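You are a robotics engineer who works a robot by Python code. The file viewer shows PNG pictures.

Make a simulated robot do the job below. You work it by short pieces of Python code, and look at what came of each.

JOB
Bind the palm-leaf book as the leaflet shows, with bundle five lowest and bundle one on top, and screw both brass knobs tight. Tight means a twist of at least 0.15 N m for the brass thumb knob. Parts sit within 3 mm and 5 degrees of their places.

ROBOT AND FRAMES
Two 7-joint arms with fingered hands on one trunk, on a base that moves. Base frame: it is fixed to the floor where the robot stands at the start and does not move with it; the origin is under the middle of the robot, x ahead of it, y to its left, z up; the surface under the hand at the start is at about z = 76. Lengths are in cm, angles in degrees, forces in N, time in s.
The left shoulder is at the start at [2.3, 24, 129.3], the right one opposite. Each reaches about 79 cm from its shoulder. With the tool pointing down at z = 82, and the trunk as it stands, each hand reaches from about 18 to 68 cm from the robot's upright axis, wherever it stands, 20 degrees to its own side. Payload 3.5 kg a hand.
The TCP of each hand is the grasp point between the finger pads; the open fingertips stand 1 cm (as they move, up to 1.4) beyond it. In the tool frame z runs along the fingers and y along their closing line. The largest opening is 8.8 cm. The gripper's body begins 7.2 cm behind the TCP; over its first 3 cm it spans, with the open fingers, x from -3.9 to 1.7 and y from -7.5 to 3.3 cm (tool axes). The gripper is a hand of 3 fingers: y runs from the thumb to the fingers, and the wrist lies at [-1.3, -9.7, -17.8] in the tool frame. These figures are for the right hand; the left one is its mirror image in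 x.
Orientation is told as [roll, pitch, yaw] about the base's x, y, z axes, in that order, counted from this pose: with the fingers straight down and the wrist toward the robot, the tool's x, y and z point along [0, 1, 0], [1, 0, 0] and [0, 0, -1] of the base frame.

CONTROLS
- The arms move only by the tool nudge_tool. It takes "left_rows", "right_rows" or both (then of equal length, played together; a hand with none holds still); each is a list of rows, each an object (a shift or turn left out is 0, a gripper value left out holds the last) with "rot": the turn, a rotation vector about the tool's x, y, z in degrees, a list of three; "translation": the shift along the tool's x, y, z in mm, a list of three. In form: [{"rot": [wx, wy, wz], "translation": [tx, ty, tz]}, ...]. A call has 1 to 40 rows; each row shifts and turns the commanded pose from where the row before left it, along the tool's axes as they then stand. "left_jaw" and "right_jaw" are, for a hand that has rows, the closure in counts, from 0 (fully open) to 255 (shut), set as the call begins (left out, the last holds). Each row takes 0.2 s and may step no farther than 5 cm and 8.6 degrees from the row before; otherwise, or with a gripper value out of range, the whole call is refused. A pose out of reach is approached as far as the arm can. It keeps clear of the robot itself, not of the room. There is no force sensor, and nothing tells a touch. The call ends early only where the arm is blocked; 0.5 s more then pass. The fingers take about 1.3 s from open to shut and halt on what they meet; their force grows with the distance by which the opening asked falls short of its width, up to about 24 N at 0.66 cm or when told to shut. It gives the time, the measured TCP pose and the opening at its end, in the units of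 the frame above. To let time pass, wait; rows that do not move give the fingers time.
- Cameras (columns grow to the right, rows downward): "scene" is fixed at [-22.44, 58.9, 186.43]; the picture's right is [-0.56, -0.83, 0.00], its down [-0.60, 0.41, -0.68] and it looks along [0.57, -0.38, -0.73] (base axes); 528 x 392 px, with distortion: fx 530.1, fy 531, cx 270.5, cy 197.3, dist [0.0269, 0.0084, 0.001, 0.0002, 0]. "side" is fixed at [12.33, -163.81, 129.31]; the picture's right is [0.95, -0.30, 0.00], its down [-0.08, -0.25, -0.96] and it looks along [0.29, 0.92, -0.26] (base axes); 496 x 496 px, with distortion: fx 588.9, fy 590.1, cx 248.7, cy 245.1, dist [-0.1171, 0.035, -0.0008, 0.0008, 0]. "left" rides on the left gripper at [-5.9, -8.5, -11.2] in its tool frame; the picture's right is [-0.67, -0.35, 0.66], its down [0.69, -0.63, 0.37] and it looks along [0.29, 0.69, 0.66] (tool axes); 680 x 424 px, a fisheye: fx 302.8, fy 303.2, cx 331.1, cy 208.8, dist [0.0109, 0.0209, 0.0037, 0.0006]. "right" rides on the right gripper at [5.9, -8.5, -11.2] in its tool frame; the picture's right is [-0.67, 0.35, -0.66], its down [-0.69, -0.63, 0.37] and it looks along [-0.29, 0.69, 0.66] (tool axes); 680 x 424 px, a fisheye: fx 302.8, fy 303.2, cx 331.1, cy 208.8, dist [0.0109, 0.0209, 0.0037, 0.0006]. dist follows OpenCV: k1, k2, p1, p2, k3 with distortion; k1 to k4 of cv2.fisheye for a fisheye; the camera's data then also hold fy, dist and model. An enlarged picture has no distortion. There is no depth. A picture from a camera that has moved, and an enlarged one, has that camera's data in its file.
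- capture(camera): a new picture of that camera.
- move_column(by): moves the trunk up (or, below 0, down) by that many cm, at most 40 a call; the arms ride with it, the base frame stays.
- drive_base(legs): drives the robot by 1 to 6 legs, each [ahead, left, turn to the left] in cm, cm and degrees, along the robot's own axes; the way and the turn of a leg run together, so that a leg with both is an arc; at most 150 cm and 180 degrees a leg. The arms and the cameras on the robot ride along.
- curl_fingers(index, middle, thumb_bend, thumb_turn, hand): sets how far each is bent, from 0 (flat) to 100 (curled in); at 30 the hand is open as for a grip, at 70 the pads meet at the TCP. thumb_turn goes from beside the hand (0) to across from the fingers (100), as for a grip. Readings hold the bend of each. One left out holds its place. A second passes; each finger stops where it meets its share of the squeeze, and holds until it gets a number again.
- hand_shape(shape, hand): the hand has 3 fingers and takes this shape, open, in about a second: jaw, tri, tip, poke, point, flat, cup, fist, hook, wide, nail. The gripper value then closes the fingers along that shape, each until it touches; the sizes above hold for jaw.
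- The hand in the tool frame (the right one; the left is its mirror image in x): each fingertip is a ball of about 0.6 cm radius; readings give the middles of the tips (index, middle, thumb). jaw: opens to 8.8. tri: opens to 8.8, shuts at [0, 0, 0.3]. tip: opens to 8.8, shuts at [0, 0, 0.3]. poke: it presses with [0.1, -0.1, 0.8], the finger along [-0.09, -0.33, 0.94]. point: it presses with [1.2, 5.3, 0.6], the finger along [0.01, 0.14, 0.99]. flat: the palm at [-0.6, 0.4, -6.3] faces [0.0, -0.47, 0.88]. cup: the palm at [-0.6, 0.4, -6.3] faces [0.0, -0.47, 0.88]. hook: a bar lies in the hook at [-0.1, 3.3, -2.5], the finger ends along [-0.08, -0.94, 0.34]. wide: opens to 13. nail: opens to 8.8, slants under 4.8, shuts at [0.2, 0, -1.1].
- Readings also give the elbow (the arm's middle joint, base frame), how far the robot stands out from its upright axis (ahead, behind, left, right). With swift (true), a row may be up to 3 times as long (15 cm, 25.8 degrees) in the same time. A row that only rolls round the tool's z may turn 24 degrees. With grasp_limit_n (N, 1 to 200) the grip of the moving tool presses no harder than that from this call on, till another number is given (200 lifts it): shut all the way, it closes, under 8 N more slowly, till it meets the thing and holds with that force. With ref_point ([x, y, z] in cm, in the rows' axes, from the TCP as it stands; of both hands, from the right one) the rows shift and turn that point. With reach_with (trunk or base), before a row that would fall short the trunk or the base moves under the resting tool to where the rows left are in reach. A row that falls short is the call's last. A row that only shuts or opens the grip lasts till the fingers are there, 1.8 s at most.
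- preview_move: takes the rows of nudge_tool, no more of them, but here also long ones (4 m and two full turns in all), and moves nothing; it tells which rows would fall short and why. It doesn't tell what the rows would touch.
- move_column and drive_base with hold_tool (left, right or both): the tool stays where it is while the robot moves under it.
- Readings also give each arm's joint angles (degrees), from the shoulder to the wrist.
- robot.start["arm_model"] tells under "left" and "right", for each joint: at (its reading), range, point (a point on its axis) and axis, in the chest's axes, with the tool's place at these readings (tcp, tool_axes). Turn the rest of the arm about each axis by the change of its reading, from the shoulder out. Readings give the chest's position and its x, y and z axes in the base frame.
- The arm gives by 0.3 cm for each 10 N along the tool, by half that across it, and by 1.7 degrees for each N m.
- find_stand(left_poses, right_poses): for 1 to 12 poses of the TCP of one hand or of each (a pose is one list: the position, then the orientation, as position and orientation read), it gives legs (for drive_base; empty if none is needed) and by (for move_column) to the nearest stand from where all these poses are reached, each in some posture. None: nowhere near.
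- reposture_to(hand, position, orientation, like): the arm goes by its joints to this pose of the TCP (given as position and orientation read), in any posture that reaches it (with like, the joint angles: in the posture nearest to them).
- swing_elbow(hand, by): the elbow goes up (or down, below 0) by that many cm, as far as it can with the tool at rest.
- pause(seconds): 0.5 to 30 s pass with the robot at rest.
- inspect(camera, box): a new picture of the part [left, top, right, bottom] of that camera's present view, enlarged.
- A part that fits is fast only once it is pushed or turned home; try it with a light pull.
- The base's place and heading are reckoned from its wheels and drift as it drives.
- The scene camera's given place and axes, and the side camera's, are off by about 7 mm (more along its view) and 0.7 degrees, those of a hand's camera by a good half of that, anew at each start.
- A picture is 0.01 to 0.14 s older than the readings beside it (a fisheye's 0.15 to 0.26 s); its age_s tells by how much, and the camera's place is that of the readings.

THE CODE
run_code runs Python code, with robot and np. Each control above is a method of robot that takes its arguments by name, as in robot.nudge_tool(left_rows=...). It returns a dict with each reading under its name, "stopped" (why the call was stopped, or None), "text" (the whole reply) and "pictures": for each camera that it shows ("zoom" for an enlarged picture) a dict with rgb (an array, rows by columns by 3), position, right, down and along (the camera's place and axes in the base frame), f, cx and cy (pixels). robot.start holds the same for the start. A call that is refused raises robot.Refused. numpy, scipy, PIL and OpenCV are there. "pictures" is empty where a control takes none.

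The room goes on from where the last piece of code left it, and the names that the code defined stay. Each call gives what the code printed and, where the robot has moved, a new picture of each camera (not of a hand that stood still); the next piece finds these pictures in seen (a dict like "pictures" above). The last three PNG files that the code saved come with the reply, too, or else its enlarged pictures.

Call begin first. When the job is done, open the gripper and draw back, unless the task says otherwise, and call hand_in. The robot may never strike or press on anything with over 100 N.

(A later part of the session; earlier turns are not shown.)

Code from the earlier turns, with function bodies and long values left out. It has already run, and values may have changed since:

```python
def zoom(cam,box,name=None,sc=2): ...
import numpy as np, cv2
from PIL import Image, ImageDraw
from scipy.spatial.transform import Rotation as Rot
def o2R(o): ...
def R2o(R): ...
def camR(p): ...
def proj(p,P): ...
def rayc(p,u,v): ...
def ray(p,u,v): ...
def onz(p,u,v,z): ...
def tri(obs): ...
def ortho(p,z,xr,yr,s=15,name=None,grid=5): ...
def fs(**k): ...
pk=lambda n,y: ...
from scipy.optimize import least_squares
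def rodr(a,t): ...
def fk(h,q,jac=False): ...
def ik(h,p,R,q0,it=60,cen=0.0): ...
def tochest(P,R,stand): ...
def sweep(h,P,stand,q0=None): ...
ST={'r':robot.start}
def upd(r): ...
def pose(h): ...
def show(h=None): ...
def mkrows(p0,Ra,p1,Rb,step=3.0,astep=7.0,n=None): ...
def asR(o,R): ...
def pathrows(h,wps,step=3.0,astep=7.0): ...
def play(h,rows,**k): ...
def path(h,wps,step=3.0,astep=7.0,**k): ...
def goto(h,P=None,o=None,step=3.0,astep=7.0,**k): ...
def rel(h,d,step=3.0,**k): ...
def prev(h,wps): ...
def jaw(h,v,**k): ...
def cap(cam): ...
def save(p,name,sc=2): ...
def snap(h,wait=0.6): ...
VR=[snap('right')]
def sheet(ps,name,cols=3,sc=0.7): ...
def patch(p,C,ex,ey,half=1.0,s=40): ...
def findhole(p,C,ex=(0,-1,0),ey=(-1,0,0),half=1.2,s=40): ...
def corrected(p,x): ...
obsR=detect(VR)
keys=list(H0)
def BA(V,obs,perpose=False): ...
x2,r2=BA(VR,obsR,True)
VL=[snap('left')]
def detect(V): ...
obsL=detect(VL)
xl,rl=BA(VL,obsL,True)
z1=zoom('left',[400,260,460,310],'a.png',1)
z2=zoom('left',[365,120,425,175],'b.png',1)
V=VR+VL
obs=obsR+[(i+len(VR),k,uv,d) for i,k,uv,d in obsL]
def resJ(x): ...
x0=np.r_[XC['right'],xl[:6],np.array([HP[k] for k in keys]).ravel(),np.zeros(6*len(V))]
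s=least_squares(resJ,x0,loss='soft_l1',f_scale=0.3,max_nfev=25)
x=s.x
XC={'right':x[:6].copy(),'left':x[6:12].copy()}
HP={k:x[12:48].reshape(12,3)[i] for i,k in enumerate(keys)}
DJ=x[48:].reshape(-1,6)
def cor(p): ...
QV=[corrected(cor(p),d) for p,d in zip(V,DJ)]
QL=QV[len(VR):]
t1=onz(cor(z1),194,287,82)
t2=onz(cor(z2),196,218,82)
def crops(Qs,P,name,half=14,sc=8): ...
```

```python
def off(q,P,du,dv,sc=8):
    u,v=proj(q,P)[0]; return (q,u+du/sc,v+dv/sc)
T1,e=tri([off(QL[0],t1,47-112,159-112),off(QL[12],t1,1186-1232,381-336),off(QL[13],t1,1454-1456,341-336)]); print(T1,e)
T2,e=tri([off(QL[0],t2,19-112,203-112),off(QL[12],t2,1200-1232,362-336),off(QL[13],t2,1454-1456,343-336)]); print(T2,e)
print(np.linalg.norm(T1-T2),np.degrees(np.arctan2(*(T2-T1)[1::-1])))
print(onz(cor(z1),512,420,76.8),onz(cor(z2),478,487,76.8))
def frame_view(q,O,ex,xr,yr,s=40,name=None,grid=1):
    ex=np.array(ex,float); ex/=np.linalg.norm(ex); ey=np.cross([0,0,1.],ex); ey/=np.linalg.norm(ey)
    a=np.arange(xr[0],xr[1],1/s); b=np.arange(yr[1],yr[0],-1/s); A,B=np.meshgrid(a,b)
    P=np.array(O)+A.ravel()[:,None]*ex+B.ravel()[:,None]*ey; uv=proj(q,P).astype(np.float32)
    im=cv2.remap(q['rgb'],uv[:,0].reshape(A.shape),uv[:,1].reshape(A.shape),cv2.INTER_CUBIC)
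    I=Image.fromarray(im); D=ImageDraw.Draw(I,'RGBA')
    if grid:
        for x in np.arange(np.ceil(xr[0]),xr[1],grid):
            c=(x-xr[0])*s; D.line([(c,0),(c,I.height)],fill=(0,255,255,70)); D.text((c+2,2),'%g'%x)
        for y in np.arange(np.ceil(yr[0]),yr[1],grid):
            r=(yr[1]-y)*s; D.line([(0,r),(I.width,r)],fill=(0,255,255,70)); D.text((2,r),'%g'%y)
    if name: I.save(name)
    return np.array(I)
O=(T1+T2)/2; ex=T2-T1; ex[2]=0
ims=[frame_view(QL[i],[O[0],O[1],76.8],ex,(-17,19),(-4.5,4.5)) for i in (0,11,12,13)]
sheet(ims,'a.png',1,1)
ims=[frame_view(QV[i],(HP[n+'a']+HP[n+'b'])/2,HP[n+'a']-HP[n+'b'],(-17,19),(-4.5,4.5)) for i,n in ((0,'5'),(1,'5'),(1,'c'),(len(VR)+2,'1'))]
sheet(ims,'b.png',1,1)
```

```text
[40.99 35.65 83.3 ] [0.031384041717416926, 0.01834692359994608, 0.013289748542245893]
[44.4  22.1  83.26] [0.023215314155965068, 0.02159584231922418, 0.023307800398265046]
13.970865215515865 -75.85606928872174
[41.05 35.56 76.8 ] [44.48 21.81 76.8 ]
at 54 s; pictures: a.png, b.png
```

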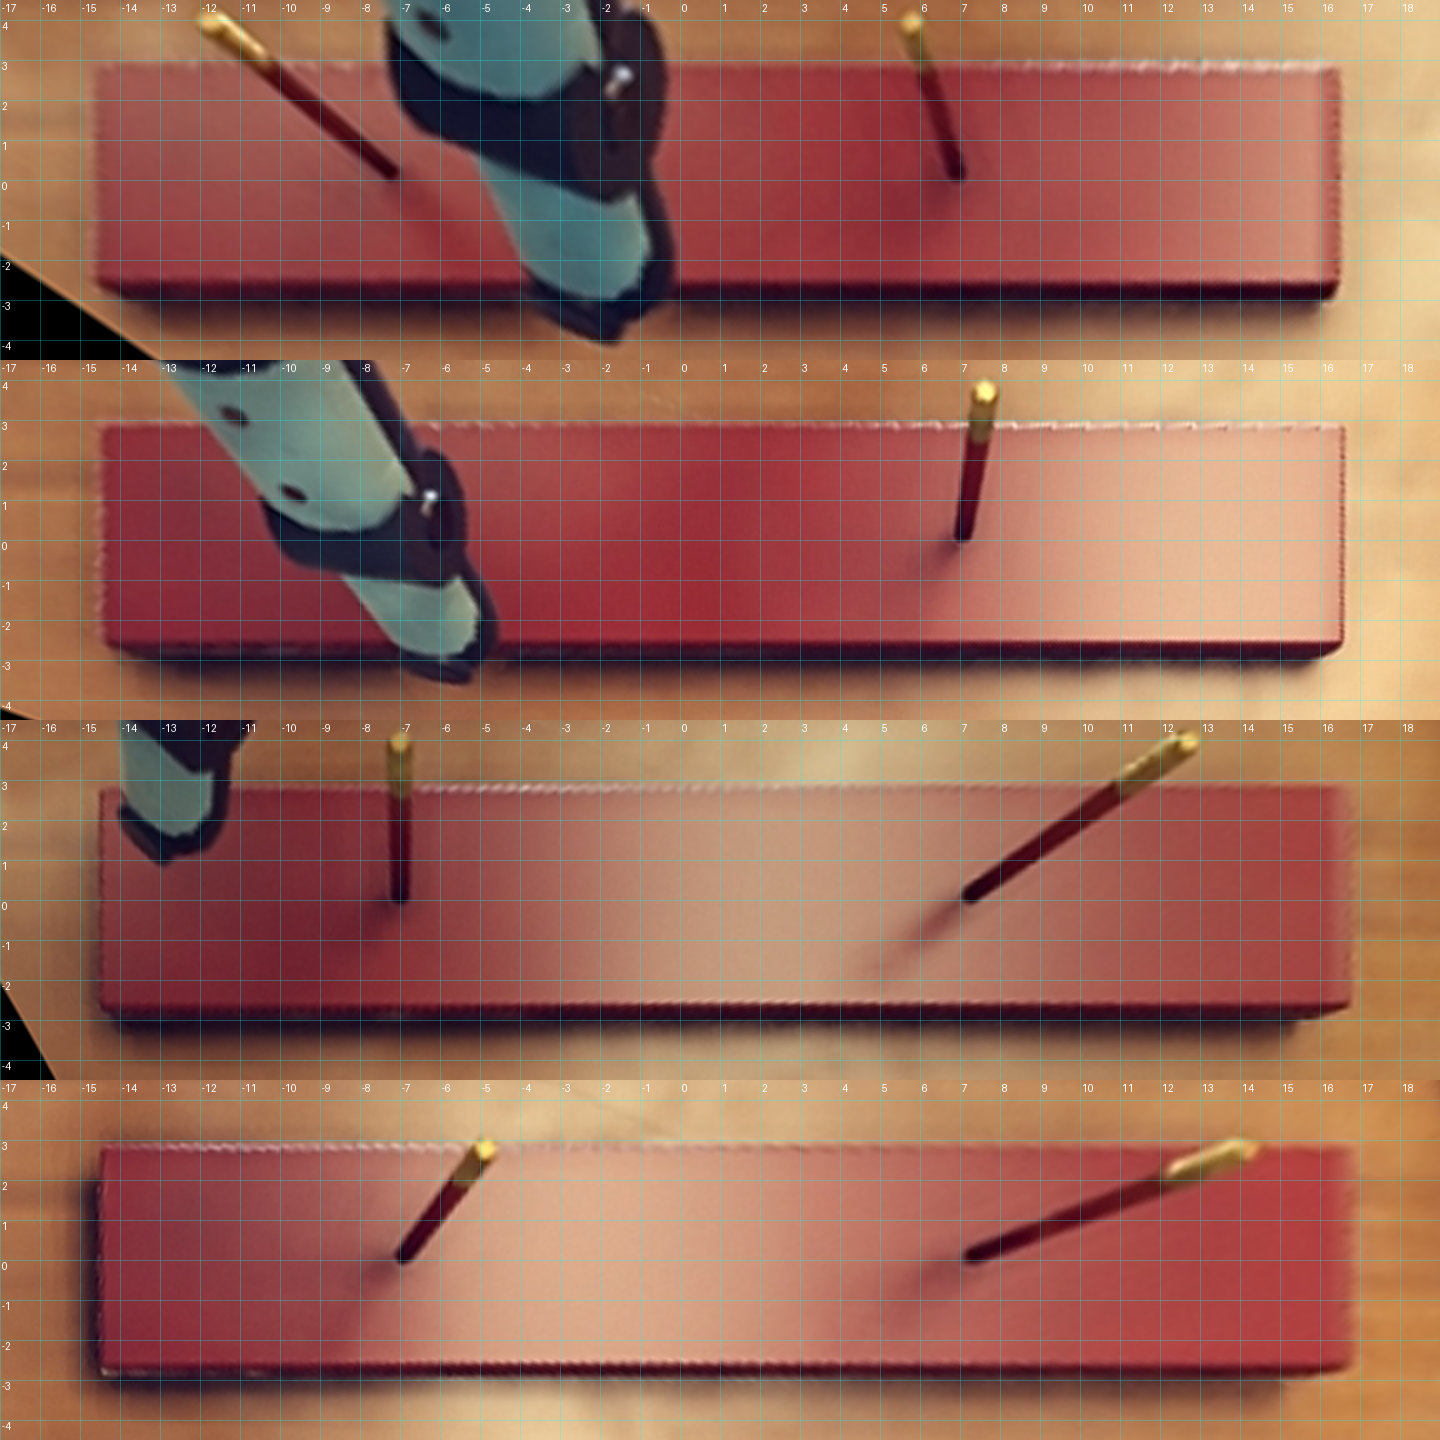

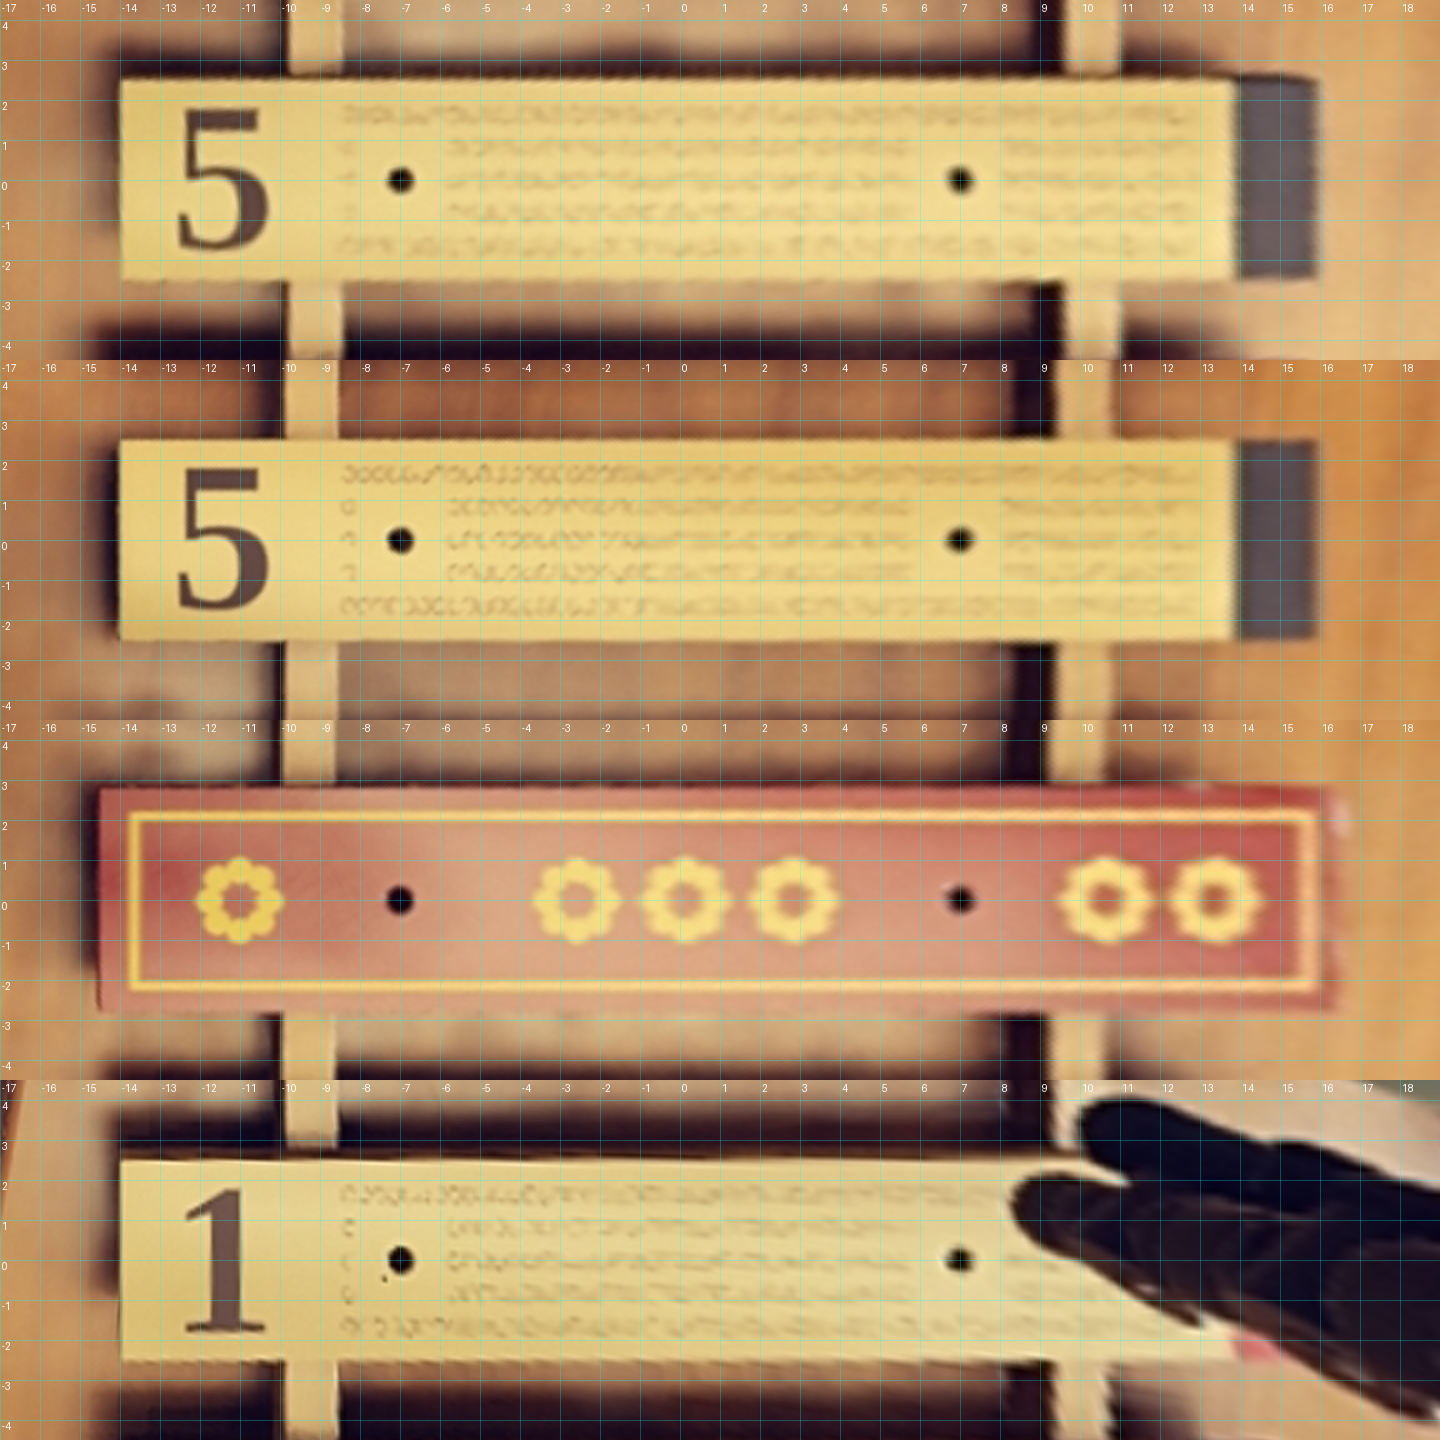

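```python
TH=14.15; eu=np.array([np.cos(np.radians(TH)),np.sin(np.radians(TH)),0]); ev=np.array([-eu[1],eu[0],0]); ez=np.array([0,0,1.])
def W(u,v,z): return u*eu+v*ev+z*ez
def UV(P): return np.array([P@eu,P@ev,P[2]])
def stand():
    x,y,h=ST['r']['robot x, y, heading']; return np.r_[UV(np.array([x,y,0]))[:2],h]
def drive_to(u,v,hd=TH,**k):
    x,y,h=ST['r']['robot x, y, heading']; d=W(u,v,0)-np.array([x,y,0]); legs=[]
    if abs(hd-h)>0.7: legs.append([0,0,float(hd-h)]); h=hd
    c,s=np.cos(np.radians(h)),np.sin(np.radians(h))
    legs.append([float(d[0]*c+d[1]*s),float(-d[0]*s+d[1]*c),0])
    r=upd(robot.drive_base(legs=legs,**k)); print('stand',stand()); return r
# table edge from left view 0 and right view 0
sheet([frame_view(QV[i],W(35,0,75.95),-ev,(-40,70),(-10,50),12,grid=5) for i in (len(VR),0)],'a.png',1,1)
path('left',[((40,34,100),-30),((38,26,104),0)])
goto('right',(42,-22,100),0)
show()
r=drive_to(4,-4); print(r['text'])
```

```text
left [38.24, 26.08, 104.09] [-0.2, 0.3, 0.0] gap 8.77 q [36.7, 82.2, -19.9, 143.9, 93.1, -102.3, 98.8] elb [15.01, 52.47, 117.44]
right [42.35, -22.4, 100.03] [-0.1, 0.2, 0.0] gap 8.78 q [31.5, 43.5, -12.7, 135.6, 88.4, -137.9, 98.5] elb [19.8, -42.47, 100.34]
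stand [ 4.39 -4.05 13.7 ]
time_s: 60.7
left_position: [36.32, 31.31, 104.12]
left_orientation: [-0.1, 0.4, 13.7]
left_finger_gap: 8.77
left_shape: jaw
left_bend: [30.0, 30.0, 30.0, 97.0]
left_fingertips: [[-0.56, 4.85, 0.15], [0.99, 5.02, 0.34], [-0.04, -4.99, 0.15]]
left_joint angles: [36.7, 82.2, -19.9, 144.0, 93.1, -102.3, 98.9]
left_elbow: [7.52, 51.38, 117.19]
right_position: [51.79, -14.71, 100.03]
right_orientation: [0.2, 0.3, 13.7]
right_finger_gap: 8.78
right_shape: jaw
right_bend: [30.0, 30.0, 30.0, 97.0]
right_fingertips: [[0.5, 4.95, 0.23], [-0.86, 5.0, 0.29], [0.05, -4.98, 0.16]]
right_joint angles: [31.5, 43.6, -12.7, 135.7, 88.4, -137.9, 98.6]
right_elbow: [34.67, -39.73, 100.75]
trunk travel left (down, up): [-26.7, 18.8]
robot x, y, heading: [5.25, -2.85, 13.7]
stands out: [48.8, 25.6, 58.8, 50.0]
chest position: [5.46, -2.99, 119.11]
chest axes: [[0.9668, 0.2359, -0.0983], [-0.2369, 0.9715, 0.0009], [0.0957, 0.0224, 0.9952]]
at 61 s; pictures: scene, right, left, side, a.png
```

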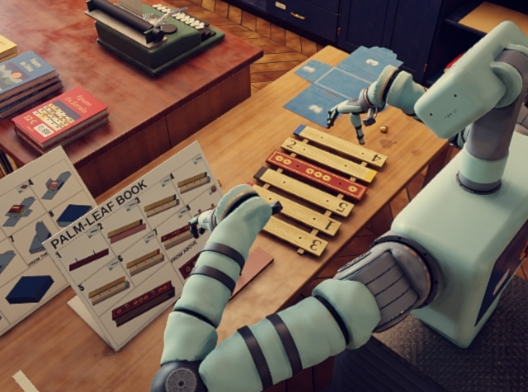

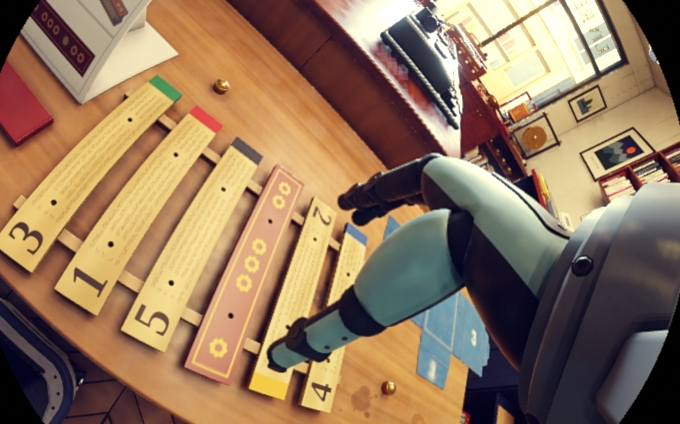

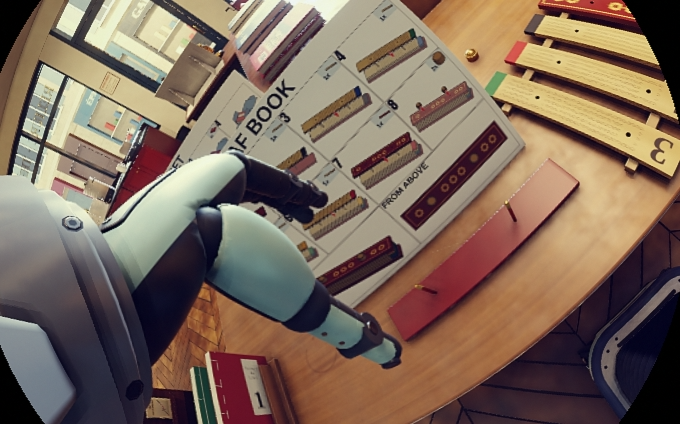

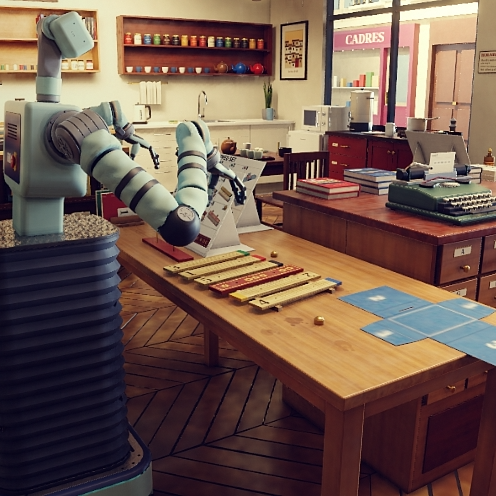

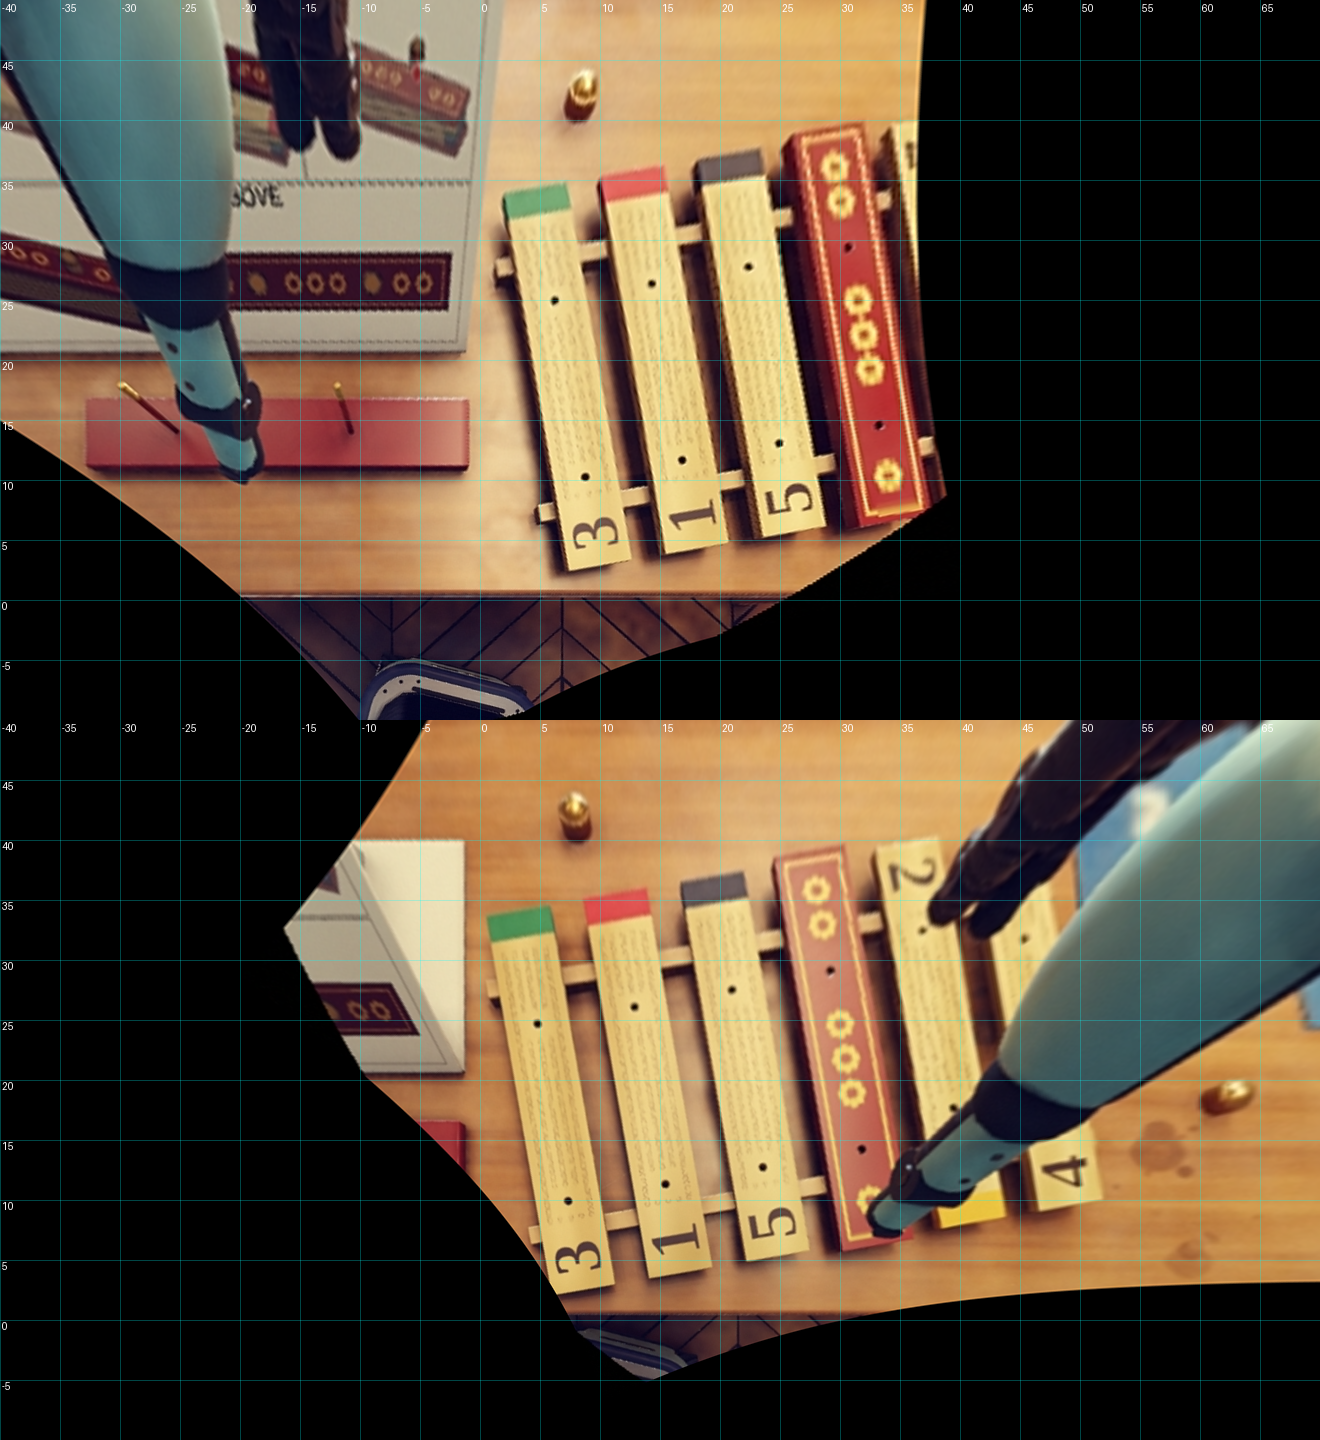

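```python
for v in (60,80,100,120,80):
    r=jaw('right',v); print(v,r['right_finger_gap'],r['right_fingertips'],r['right_bend'])
c5=(HP['5a']+HP['5b'])/2
print(prev('right',[(c5+[0,0,10],114),(c5+[0,0,0],114)]))
r=upd(robot.move_column(by=-6)); show()
print(prev('right',[(c5+[0,0,10],114),(c5+[0,0,0],114)]))
```

```text
60 6.64 [[0.46, 3.73, 0.43], [-0.86, 4.04, 0.29], [0.01, -3.76, 0.31]] [41.0, 39.0, 40.0, 99.0]
80 6.29 [[0.53, 3.58, 0.42], [-0.94, 3.55, 0.26], [-0.01, -3.65, 0.29]] [42.0, 43.0, 42.0, 99.0]
100 5.55 [[0.57, 3.36, 0.3], [-0.89, 3.33, 0.32], [0.01, -3.3, 0.23]] [45.0, 46.0, 44.0, 99.0]
120 4.47 [[0.45, 2.78, 0.37], [-0.82, 2.93, 0.27], [0.02, -2.97, 0.3]] [50.0, 49.0, 51.0, 100.0]
80 6.14 [[0.53, 3.63, 0.34], [-0.88, 3.61, 0.35], [0.02, -3.62, 0.25]] [43.0, 43.0, 42.0, 99.0]
every row is in reach
right fingertips at the last pose, as now bent (base frame): [[56.0, -4.9, 77.6], [57.2, -4.3, 77.7], [59.4, -11.3, 77.7]]
left [36.91, 31.51, 95.88] [-0.2, 3.2, 13.7] gap 8.77 q [30.0, 66.6, -6.6, 144.3, 99.9, -123.7, 101.5] elb [10.5, 49.97, 102.39]
right [51.57, -14.77, 94.28] [0.1, 0.4, 13.6] gap 6.12 q [50.8, 76.1, -37.8, 141.3, 83.9, -103.4, 105.7] elb [38.61, -46.58, 109.04]
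every row is in reach
right fingertips at the last pose, as now bent (base frame): [[55.9, -4.7, 77.4], [57.2, -4.2, 77.5], [59.4, -11.2, 77.5]]
at 67 s; pictures: scene, right, left, side
```

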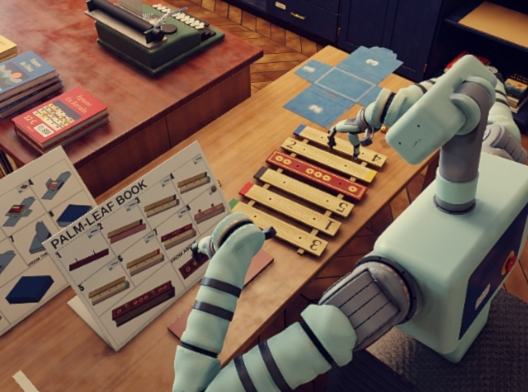

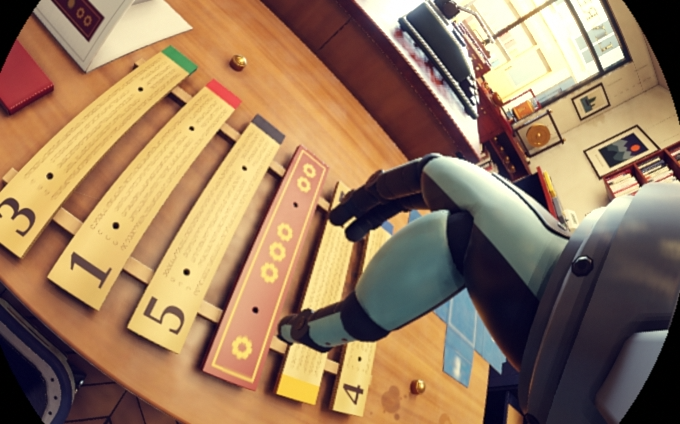

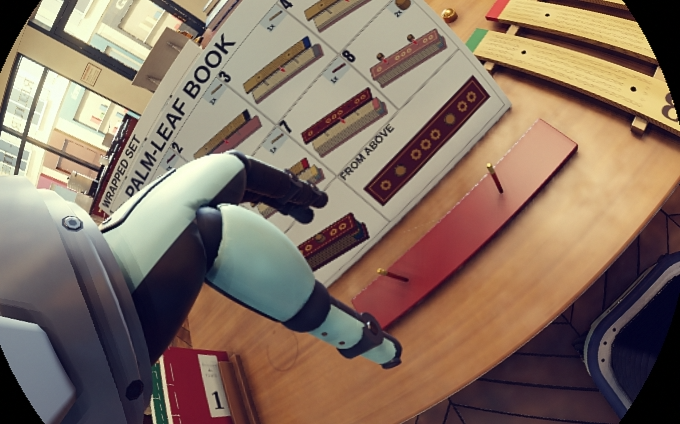

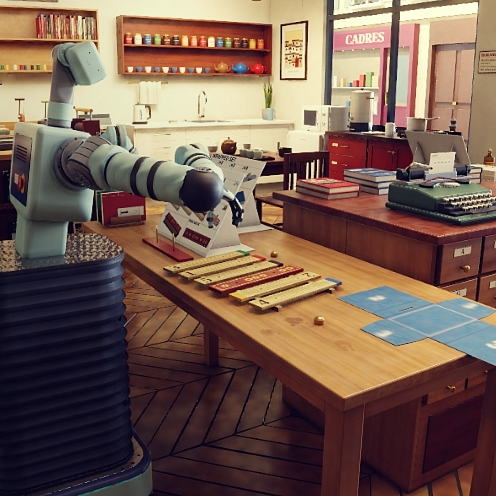

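```python
goto('right',c5+[0,0,7],114); show()
p=snap('right'); q=cor(p)
for k in keys:
    f=findhole(q,HP[k],half=1.5)
    if f: print(k,f[1]-HP[k],f[2])
```

```text
left [37.01, 31.54, 95.82] [-0.2, 3.4, 13.7] gap 8.77 q [29.9, 66.5, -6.6, 144.3, 99.8, -123.7, 101.4] elb [10.42, 50.03, 102.33]
right [57.82, -7.92, 84.91] [-0.1, 0.0, 113.9] gap 6.12 q [54.9, 51.3, -40.9, 88.4, 127.0, -92.9, -36.1] elb [43.11, -37.2, 101.03]
3b [-0.05  0.14  0.  ] 0.5101159985290099
1a [0.04 0.05 0.  ] 0.516318244572981
1b [-0.03  0.06  0.  ] 0.5620698907052505
5b [0.   0.01 0.  ] 0.5829200661335965
cb [-0.01 -0.01  0.  ] 0.6438933349199908
at 71 s; pictures: scene, right, side
```

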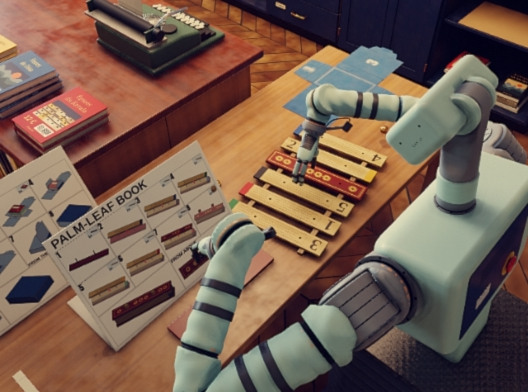

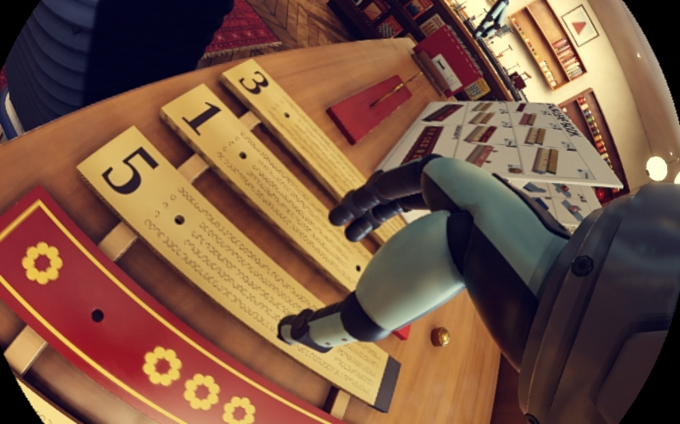

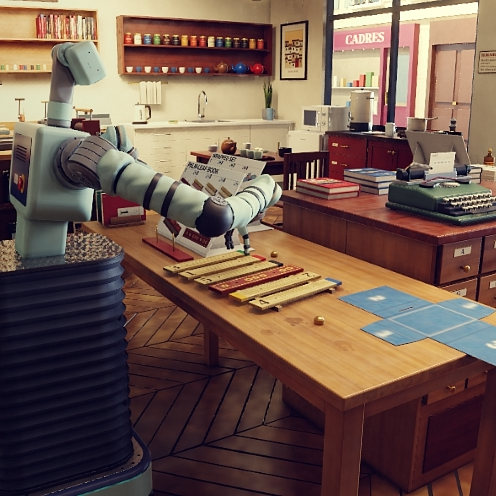

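```python
def settle(h,P,o,tol=0.1,atol=0.3,n=3,**k):
    for i in range(n):
        p,R=pose(h); R1=asR(o,R)
        if np.linalg.norm(p-P)<tol and np.degrees(np.linalg.norm(Rot.from_matrix(R.T@R1).as_rotvec()))<atol: break
        goto(h,P,o,**k)
d5=(HP['5a']-HP['5b'])/14
G=c5+0.7*d5; G[2]=77.85
goto('right',G+[0,0,2.5],114.07,right_jaw=72); settle('right',G+[0,0,2.5],114.07); show('right')
goto('right',G,114.07,step=1.0); settle('right',G,114.07,n=1); show('right'); print(G)
p=snap('right'); save(p,'a.png')
```

```text
right [58.43, -7.63, 80.37] [-0.3, 0.0, 114.0] gap 6.51 q [52.3, 47.1, -41.4, 82.7, 122.5, -90.7, -42.0] elb [42.31, -36.34, 99.17]
right [58.43, -7.73, 77.77] [-0.2, 0.0, 114.3] gap 6.51 q [50.9, 44.7, -41.6, 78.9, 120.9, -89.9, -45.9] elb [41.92, -35.36, 97.72]
[58.4  -7.65 77.85]
at 76 s; pictures: scene, right, side, a.png
```

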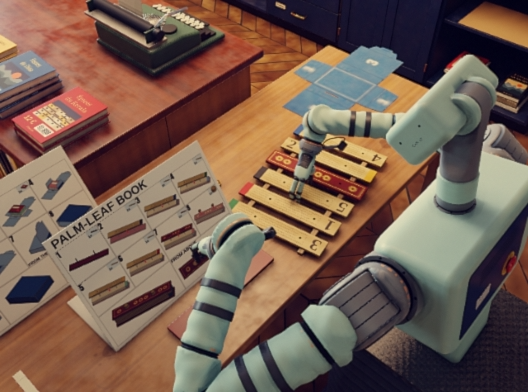

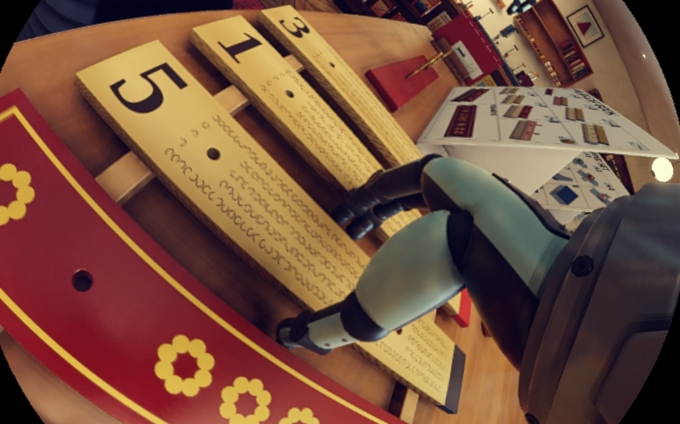

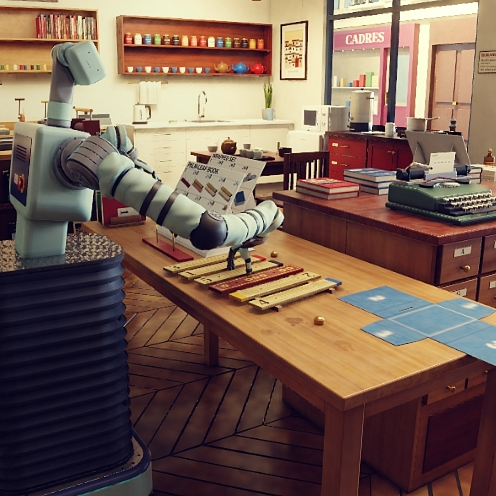

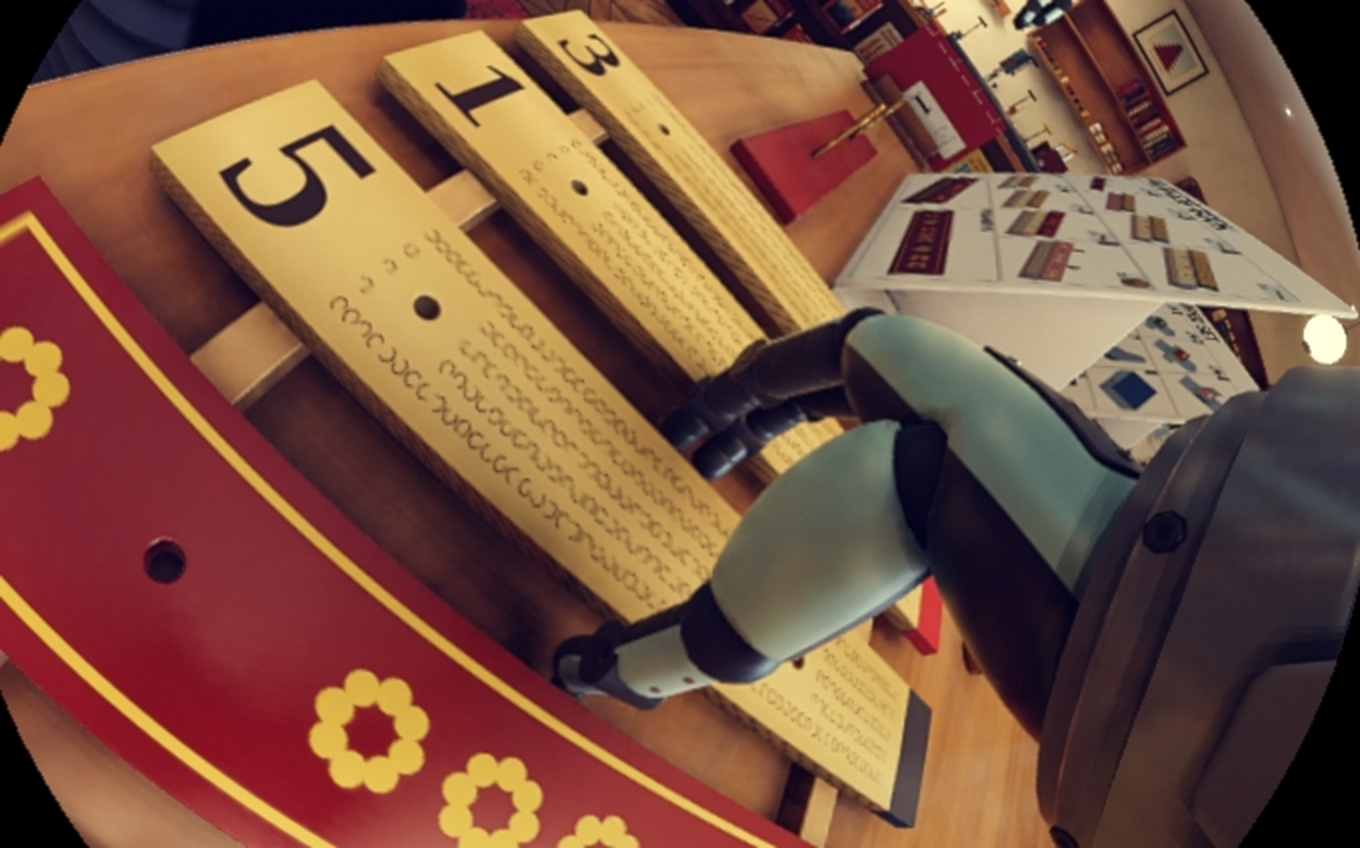

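```python
G=c5+0.2*d5; G[2]=77.85
goto('right',G,114.07); show('right')
r=jaw('right',255,grasp_limit_n=12); print(r['right_finger_gap'],r['right_fingertips'],r['right_bend'])
pa=snap('right')
rel('right',(0,0,4),step=0.8); r=ST['r']; show('right'); print(r['right_fingertips'])
pb=snap('right'); sheet([pa,pb],'a.png',1,1.6)
```

```text
right [57.78, -7.79, 77.98] [-0.1, -0.1, 113.8] gap 6.51 q [50.1, 45.6, -41.5, 81.1, 120.4, -89.1, -44.7] elb [41.68, -35.89, 97.74]
4.61 [[0.54, 2.75, 0.29], [-0.84, 2.68, 0.28], [-0.03, -3.23, 0.23]] [51.0, 51.0, 48.0, 99.0]
right [57.7, -7.63, 81.9] [-0.1, -0.1, 113.8] gap 1.69 q [52.6, 48.9, -41.3, 85.8, 123.9, -91.1, -39.5] elb [42.33, -36.51, 99.65]
[[0.48, 1.27, 0.35], [-0.92, 1.37, 0.31], [0.06, -1.51, 0.21]]
at 80 s; pictures: scene, right, side, a.png
```

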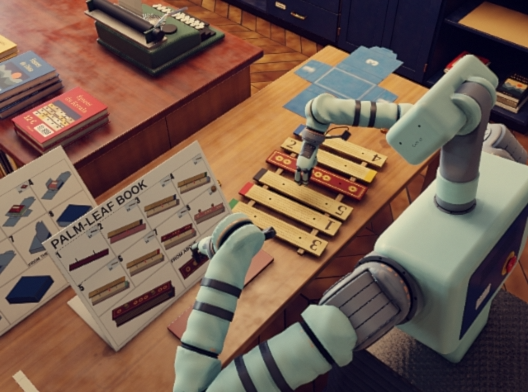

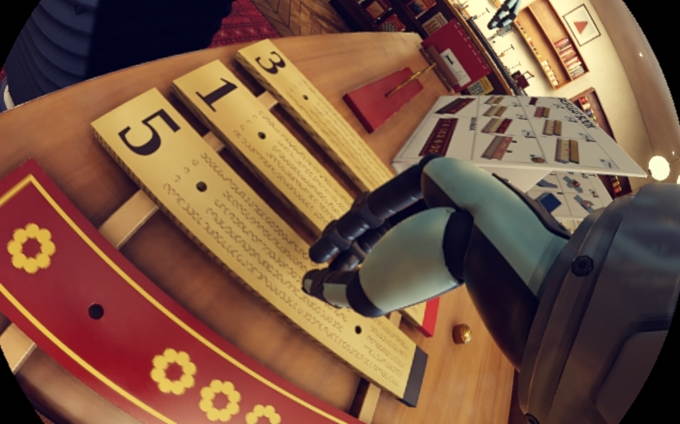

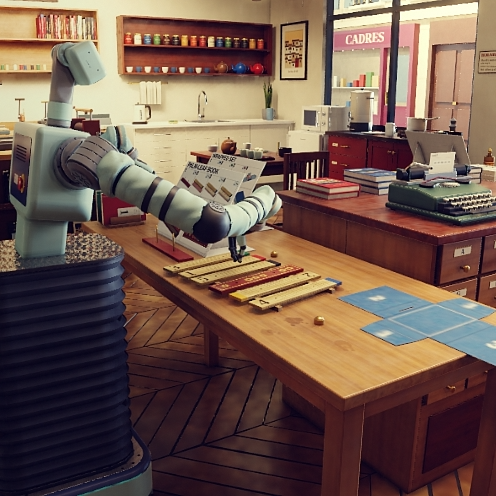

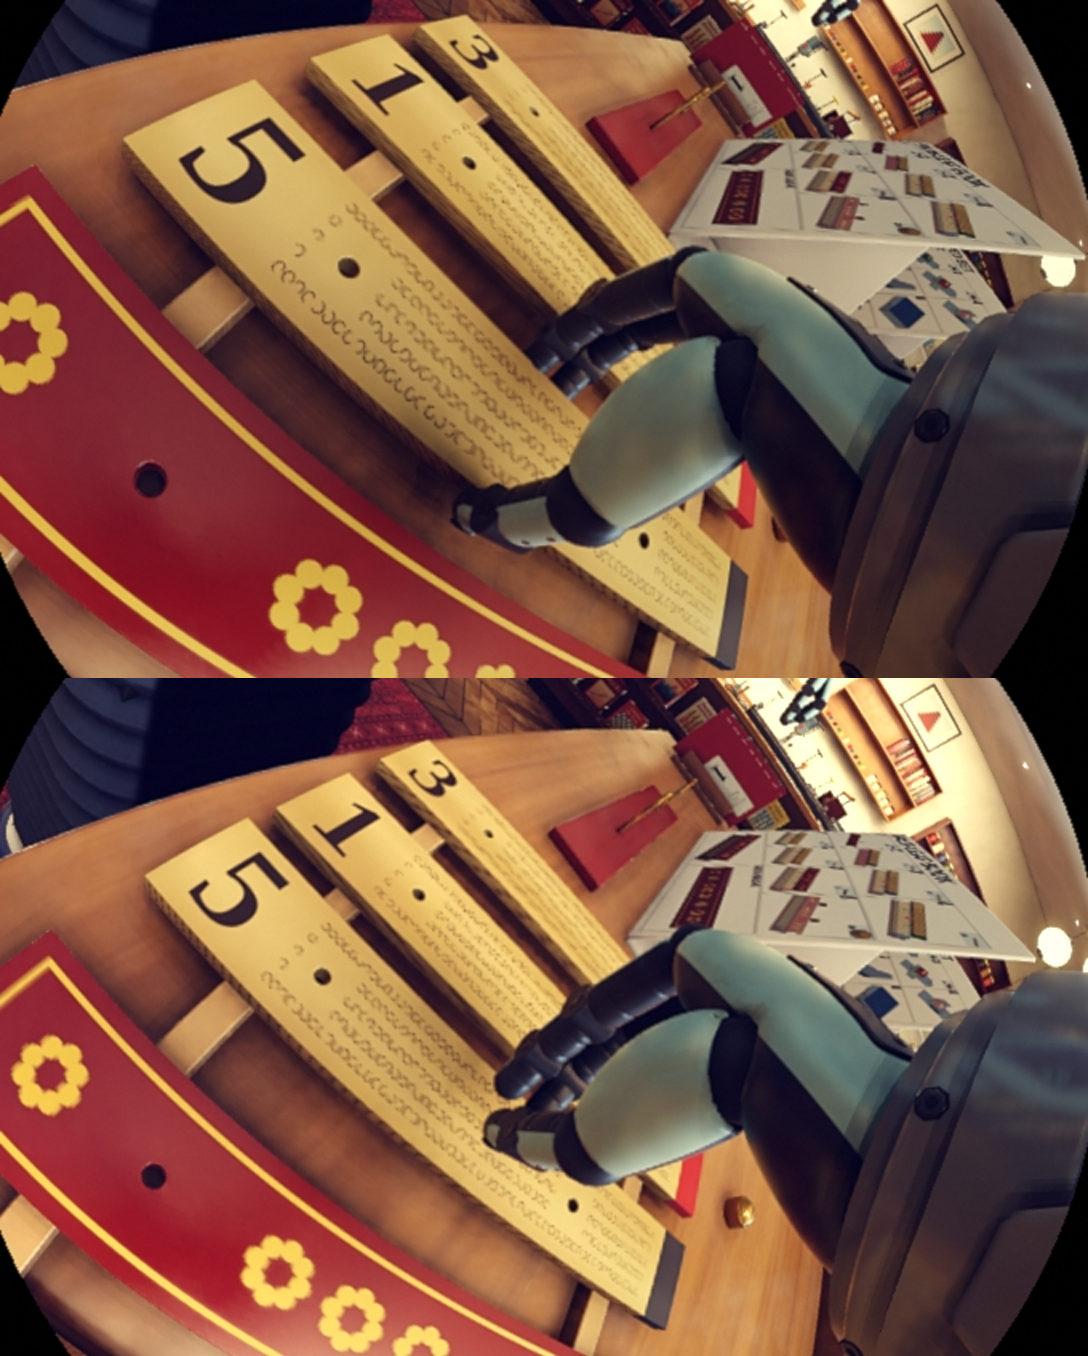

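```python
qa,qb=cor(pa),cor(pb)
ims=[frame_view(q,c5,d5,(-17,19),(-9,9),36) for q in (qa,qb)]
sheet(ims,'a.png',1,1)
for k in keys:
    for q in (qa,qb):
        f=findhole(q,HP[k],half=2.2)
        if f: print(k,f[1]-HP[k],f[2])
print(pa['tcp'],pb['tcp'])
print(ST['r']['text'])
```

```text
3b [0.05 0.13 0.  ] 0.4678012898136944
3b [ 0.04 -0.06  0.  ] 0.4934643481859656
1b [0.04 0.04 0.  ] 0.559231135735104
1b [ 0.05 -0.11  0.  ] 0.5634839052433807
5a [ 0.2  -0.18  0.  ] 0.5513492008750173
5a [-0.49  0.46  0.  ] 0.5753627391751592
5b [ 0.07 -0.09  0.  ] 0.6282549314314217
5b [-0.64  0.76  0.  ] 0.6050259243299905
cb [ 0.03 -0.02  0.  ] 0.6585569223122743
cb [ 0.03 -0.15  0.  ] 0.6615709285501534
[57.72 -7.72 77.88] [57.7  -7.64 81.87]
time_s: 80.2
left_position: [37.01, 31.54, 95.81]
left_orientation: [-0.2, 3.4, 13.7]
left_finger_gap: 8.77
left_shape: jaw
left_bend: [30.0, 30.0, 30.0, 97.0]
left_fingertips: [[-0.56, 4.85, 0.15], [0.99, 5.02, 0.34], [-0.04, -4.99, 0.15]]
left_joint angles: [29.9, 66.4, -6.7, 144.3, 99.8, -123.7, 101.4]
left_elbow: [10.61, 49.86, 102.28]
right_position: [57.7, -7.64, 81.87]
right_orientation: [-0.1, -0.1, 113.8]
right_finger_gap: 0.02
right_shape: jaw
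right_bend: [69.0, 70.0, 69.0, 100.0]
right_fingertips: [[0.49, 0.41, 0.38], [-0.93, 0.36, 0.27], [-0.02, -0.69, 0.22]]
right_joint angles: [52.6, 48.9, -41.3, 85.7, 123.9, -91.1, -39.5]
right_elbow: [42.33, -36.51, 99.65]
trunk travel left (down, up): [-20.7, 24.8]
robot x, y, heading: [5.22, -2.84, 13.7]
stands out: [58.8, 25.7, 57.6, 49.3]
chest position: [7.28, -2.56, 112.88]
chest axes: [[0.9582, 0.2338, -0.1648], [-0.2371, 0.9715, -0.0003], [0.16, 0.0393, 0.9863]]
at 80 s; pictures: a.png
```

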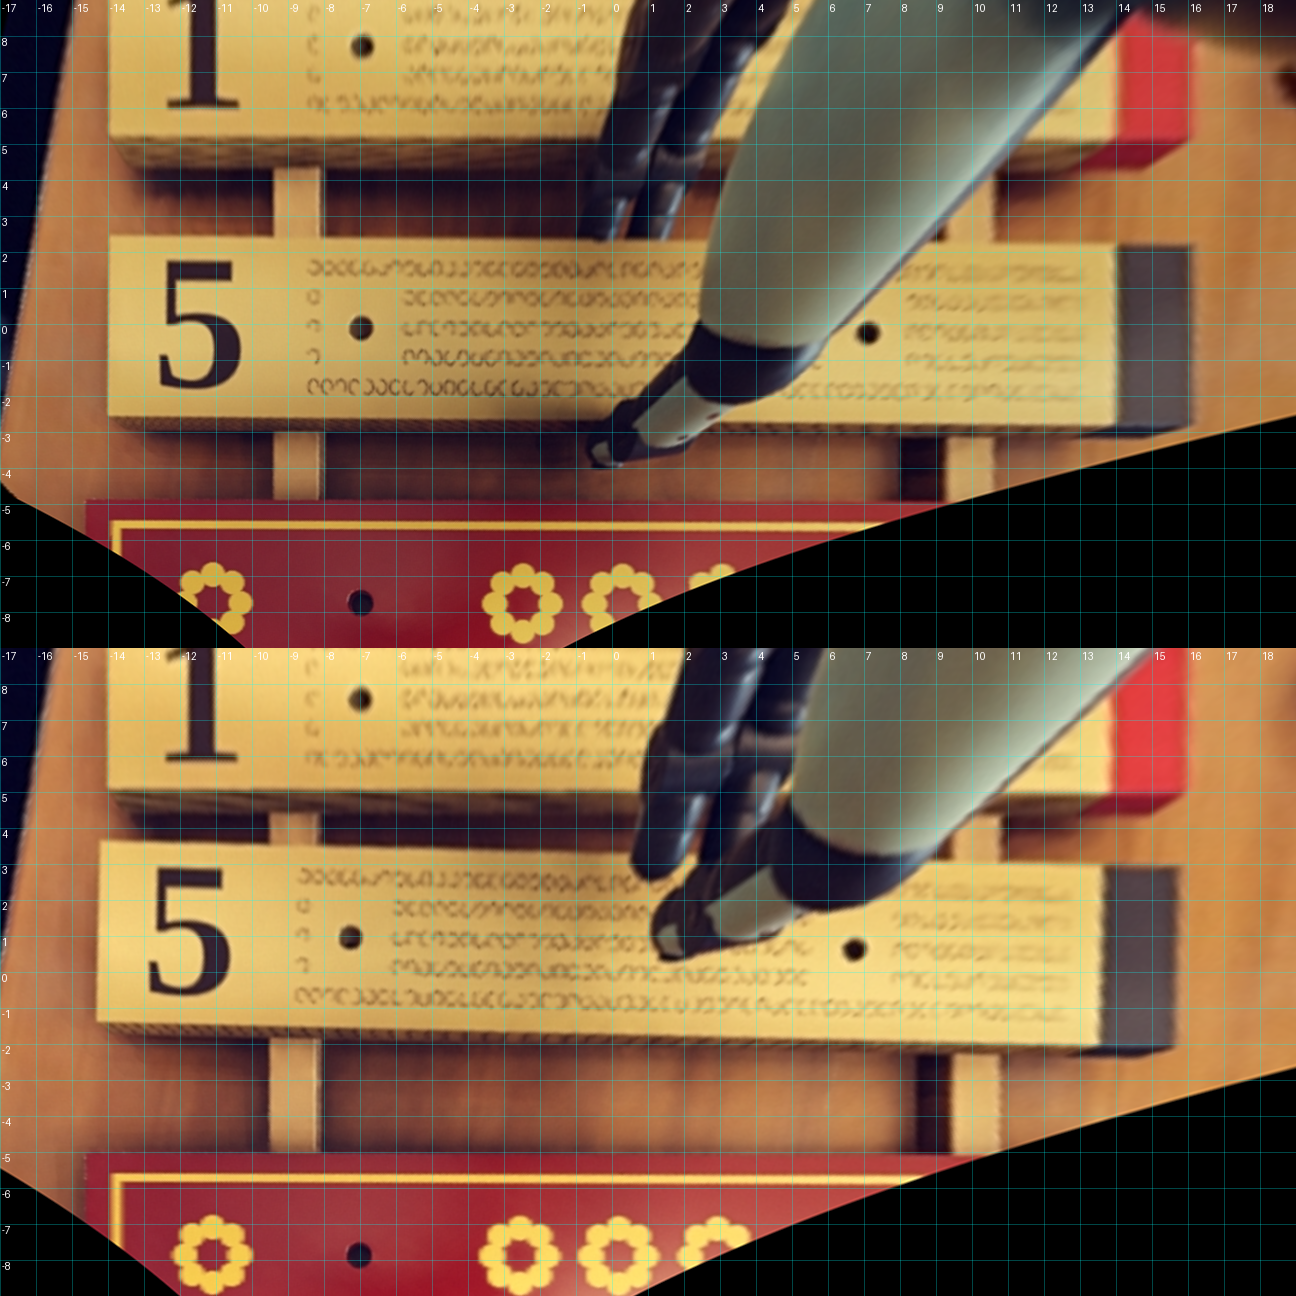

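```python
r=jaw('right',105); print(r['right_fingertips'],r['right_finger_gap'])
p=snap('right')
def zsnap(cam,box):
    r=robot.inspect(camera=cam,box=[float(b) for b in box]); z=dict(r['pictures']['zoom']); z['hand']=cam; return z
def drawtips(z,h,rad=0.6):
    q=cor(z); im=z['rgb'].copy(); P,R=pose(h)
    for t in ST['r'][h+'_fingertips']:
        X=P+R@np.array(t); uv=proj(q,X)[0]; dist=(X-q['position'])@camR(q)[:,2]
        cv2.circle(im,(int(uv[0]),int(uv[1])),int(q['f']*rad/dist),(0,255,0),1); cv2.drawMarker(im,(int(uv[0]),int(uv[1])),(0,255,0),cv2.MARKER_CROSS,8,1)
    return im
z=zsnap('right',[260,190,420,350]); save(drawtips(z,'right'),'a.png',1.5)
print(prev('left',[(W(38,-2,90),-30+TH),(W(41,-5,84),(0,0,-60+TH))]))
```

```text
[[0.5, 3.22, 0.33], [-0.88, 3.09, 0.32], [-0.06, -3.36, 0.32]] 5.18
left hand would fall short: row 1, 2, 3, 4, 5, 6, 7 (row 1: joint 4 at its end (1 is at the shoulder); short by 4.8 cm and 6.0 degrees; another posture of the arm reaches the last pose; with reach_with the robot looks for a place from which the rows are in reach)
left fingertips at the last pose, as now bent (base frame): [[44.0, 1.3, 83.8], [45.1, 2.2, 83.7], [37.5, 8.7, 83.9]]
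at 82 s; pictures: scene, right, side, a.png
```

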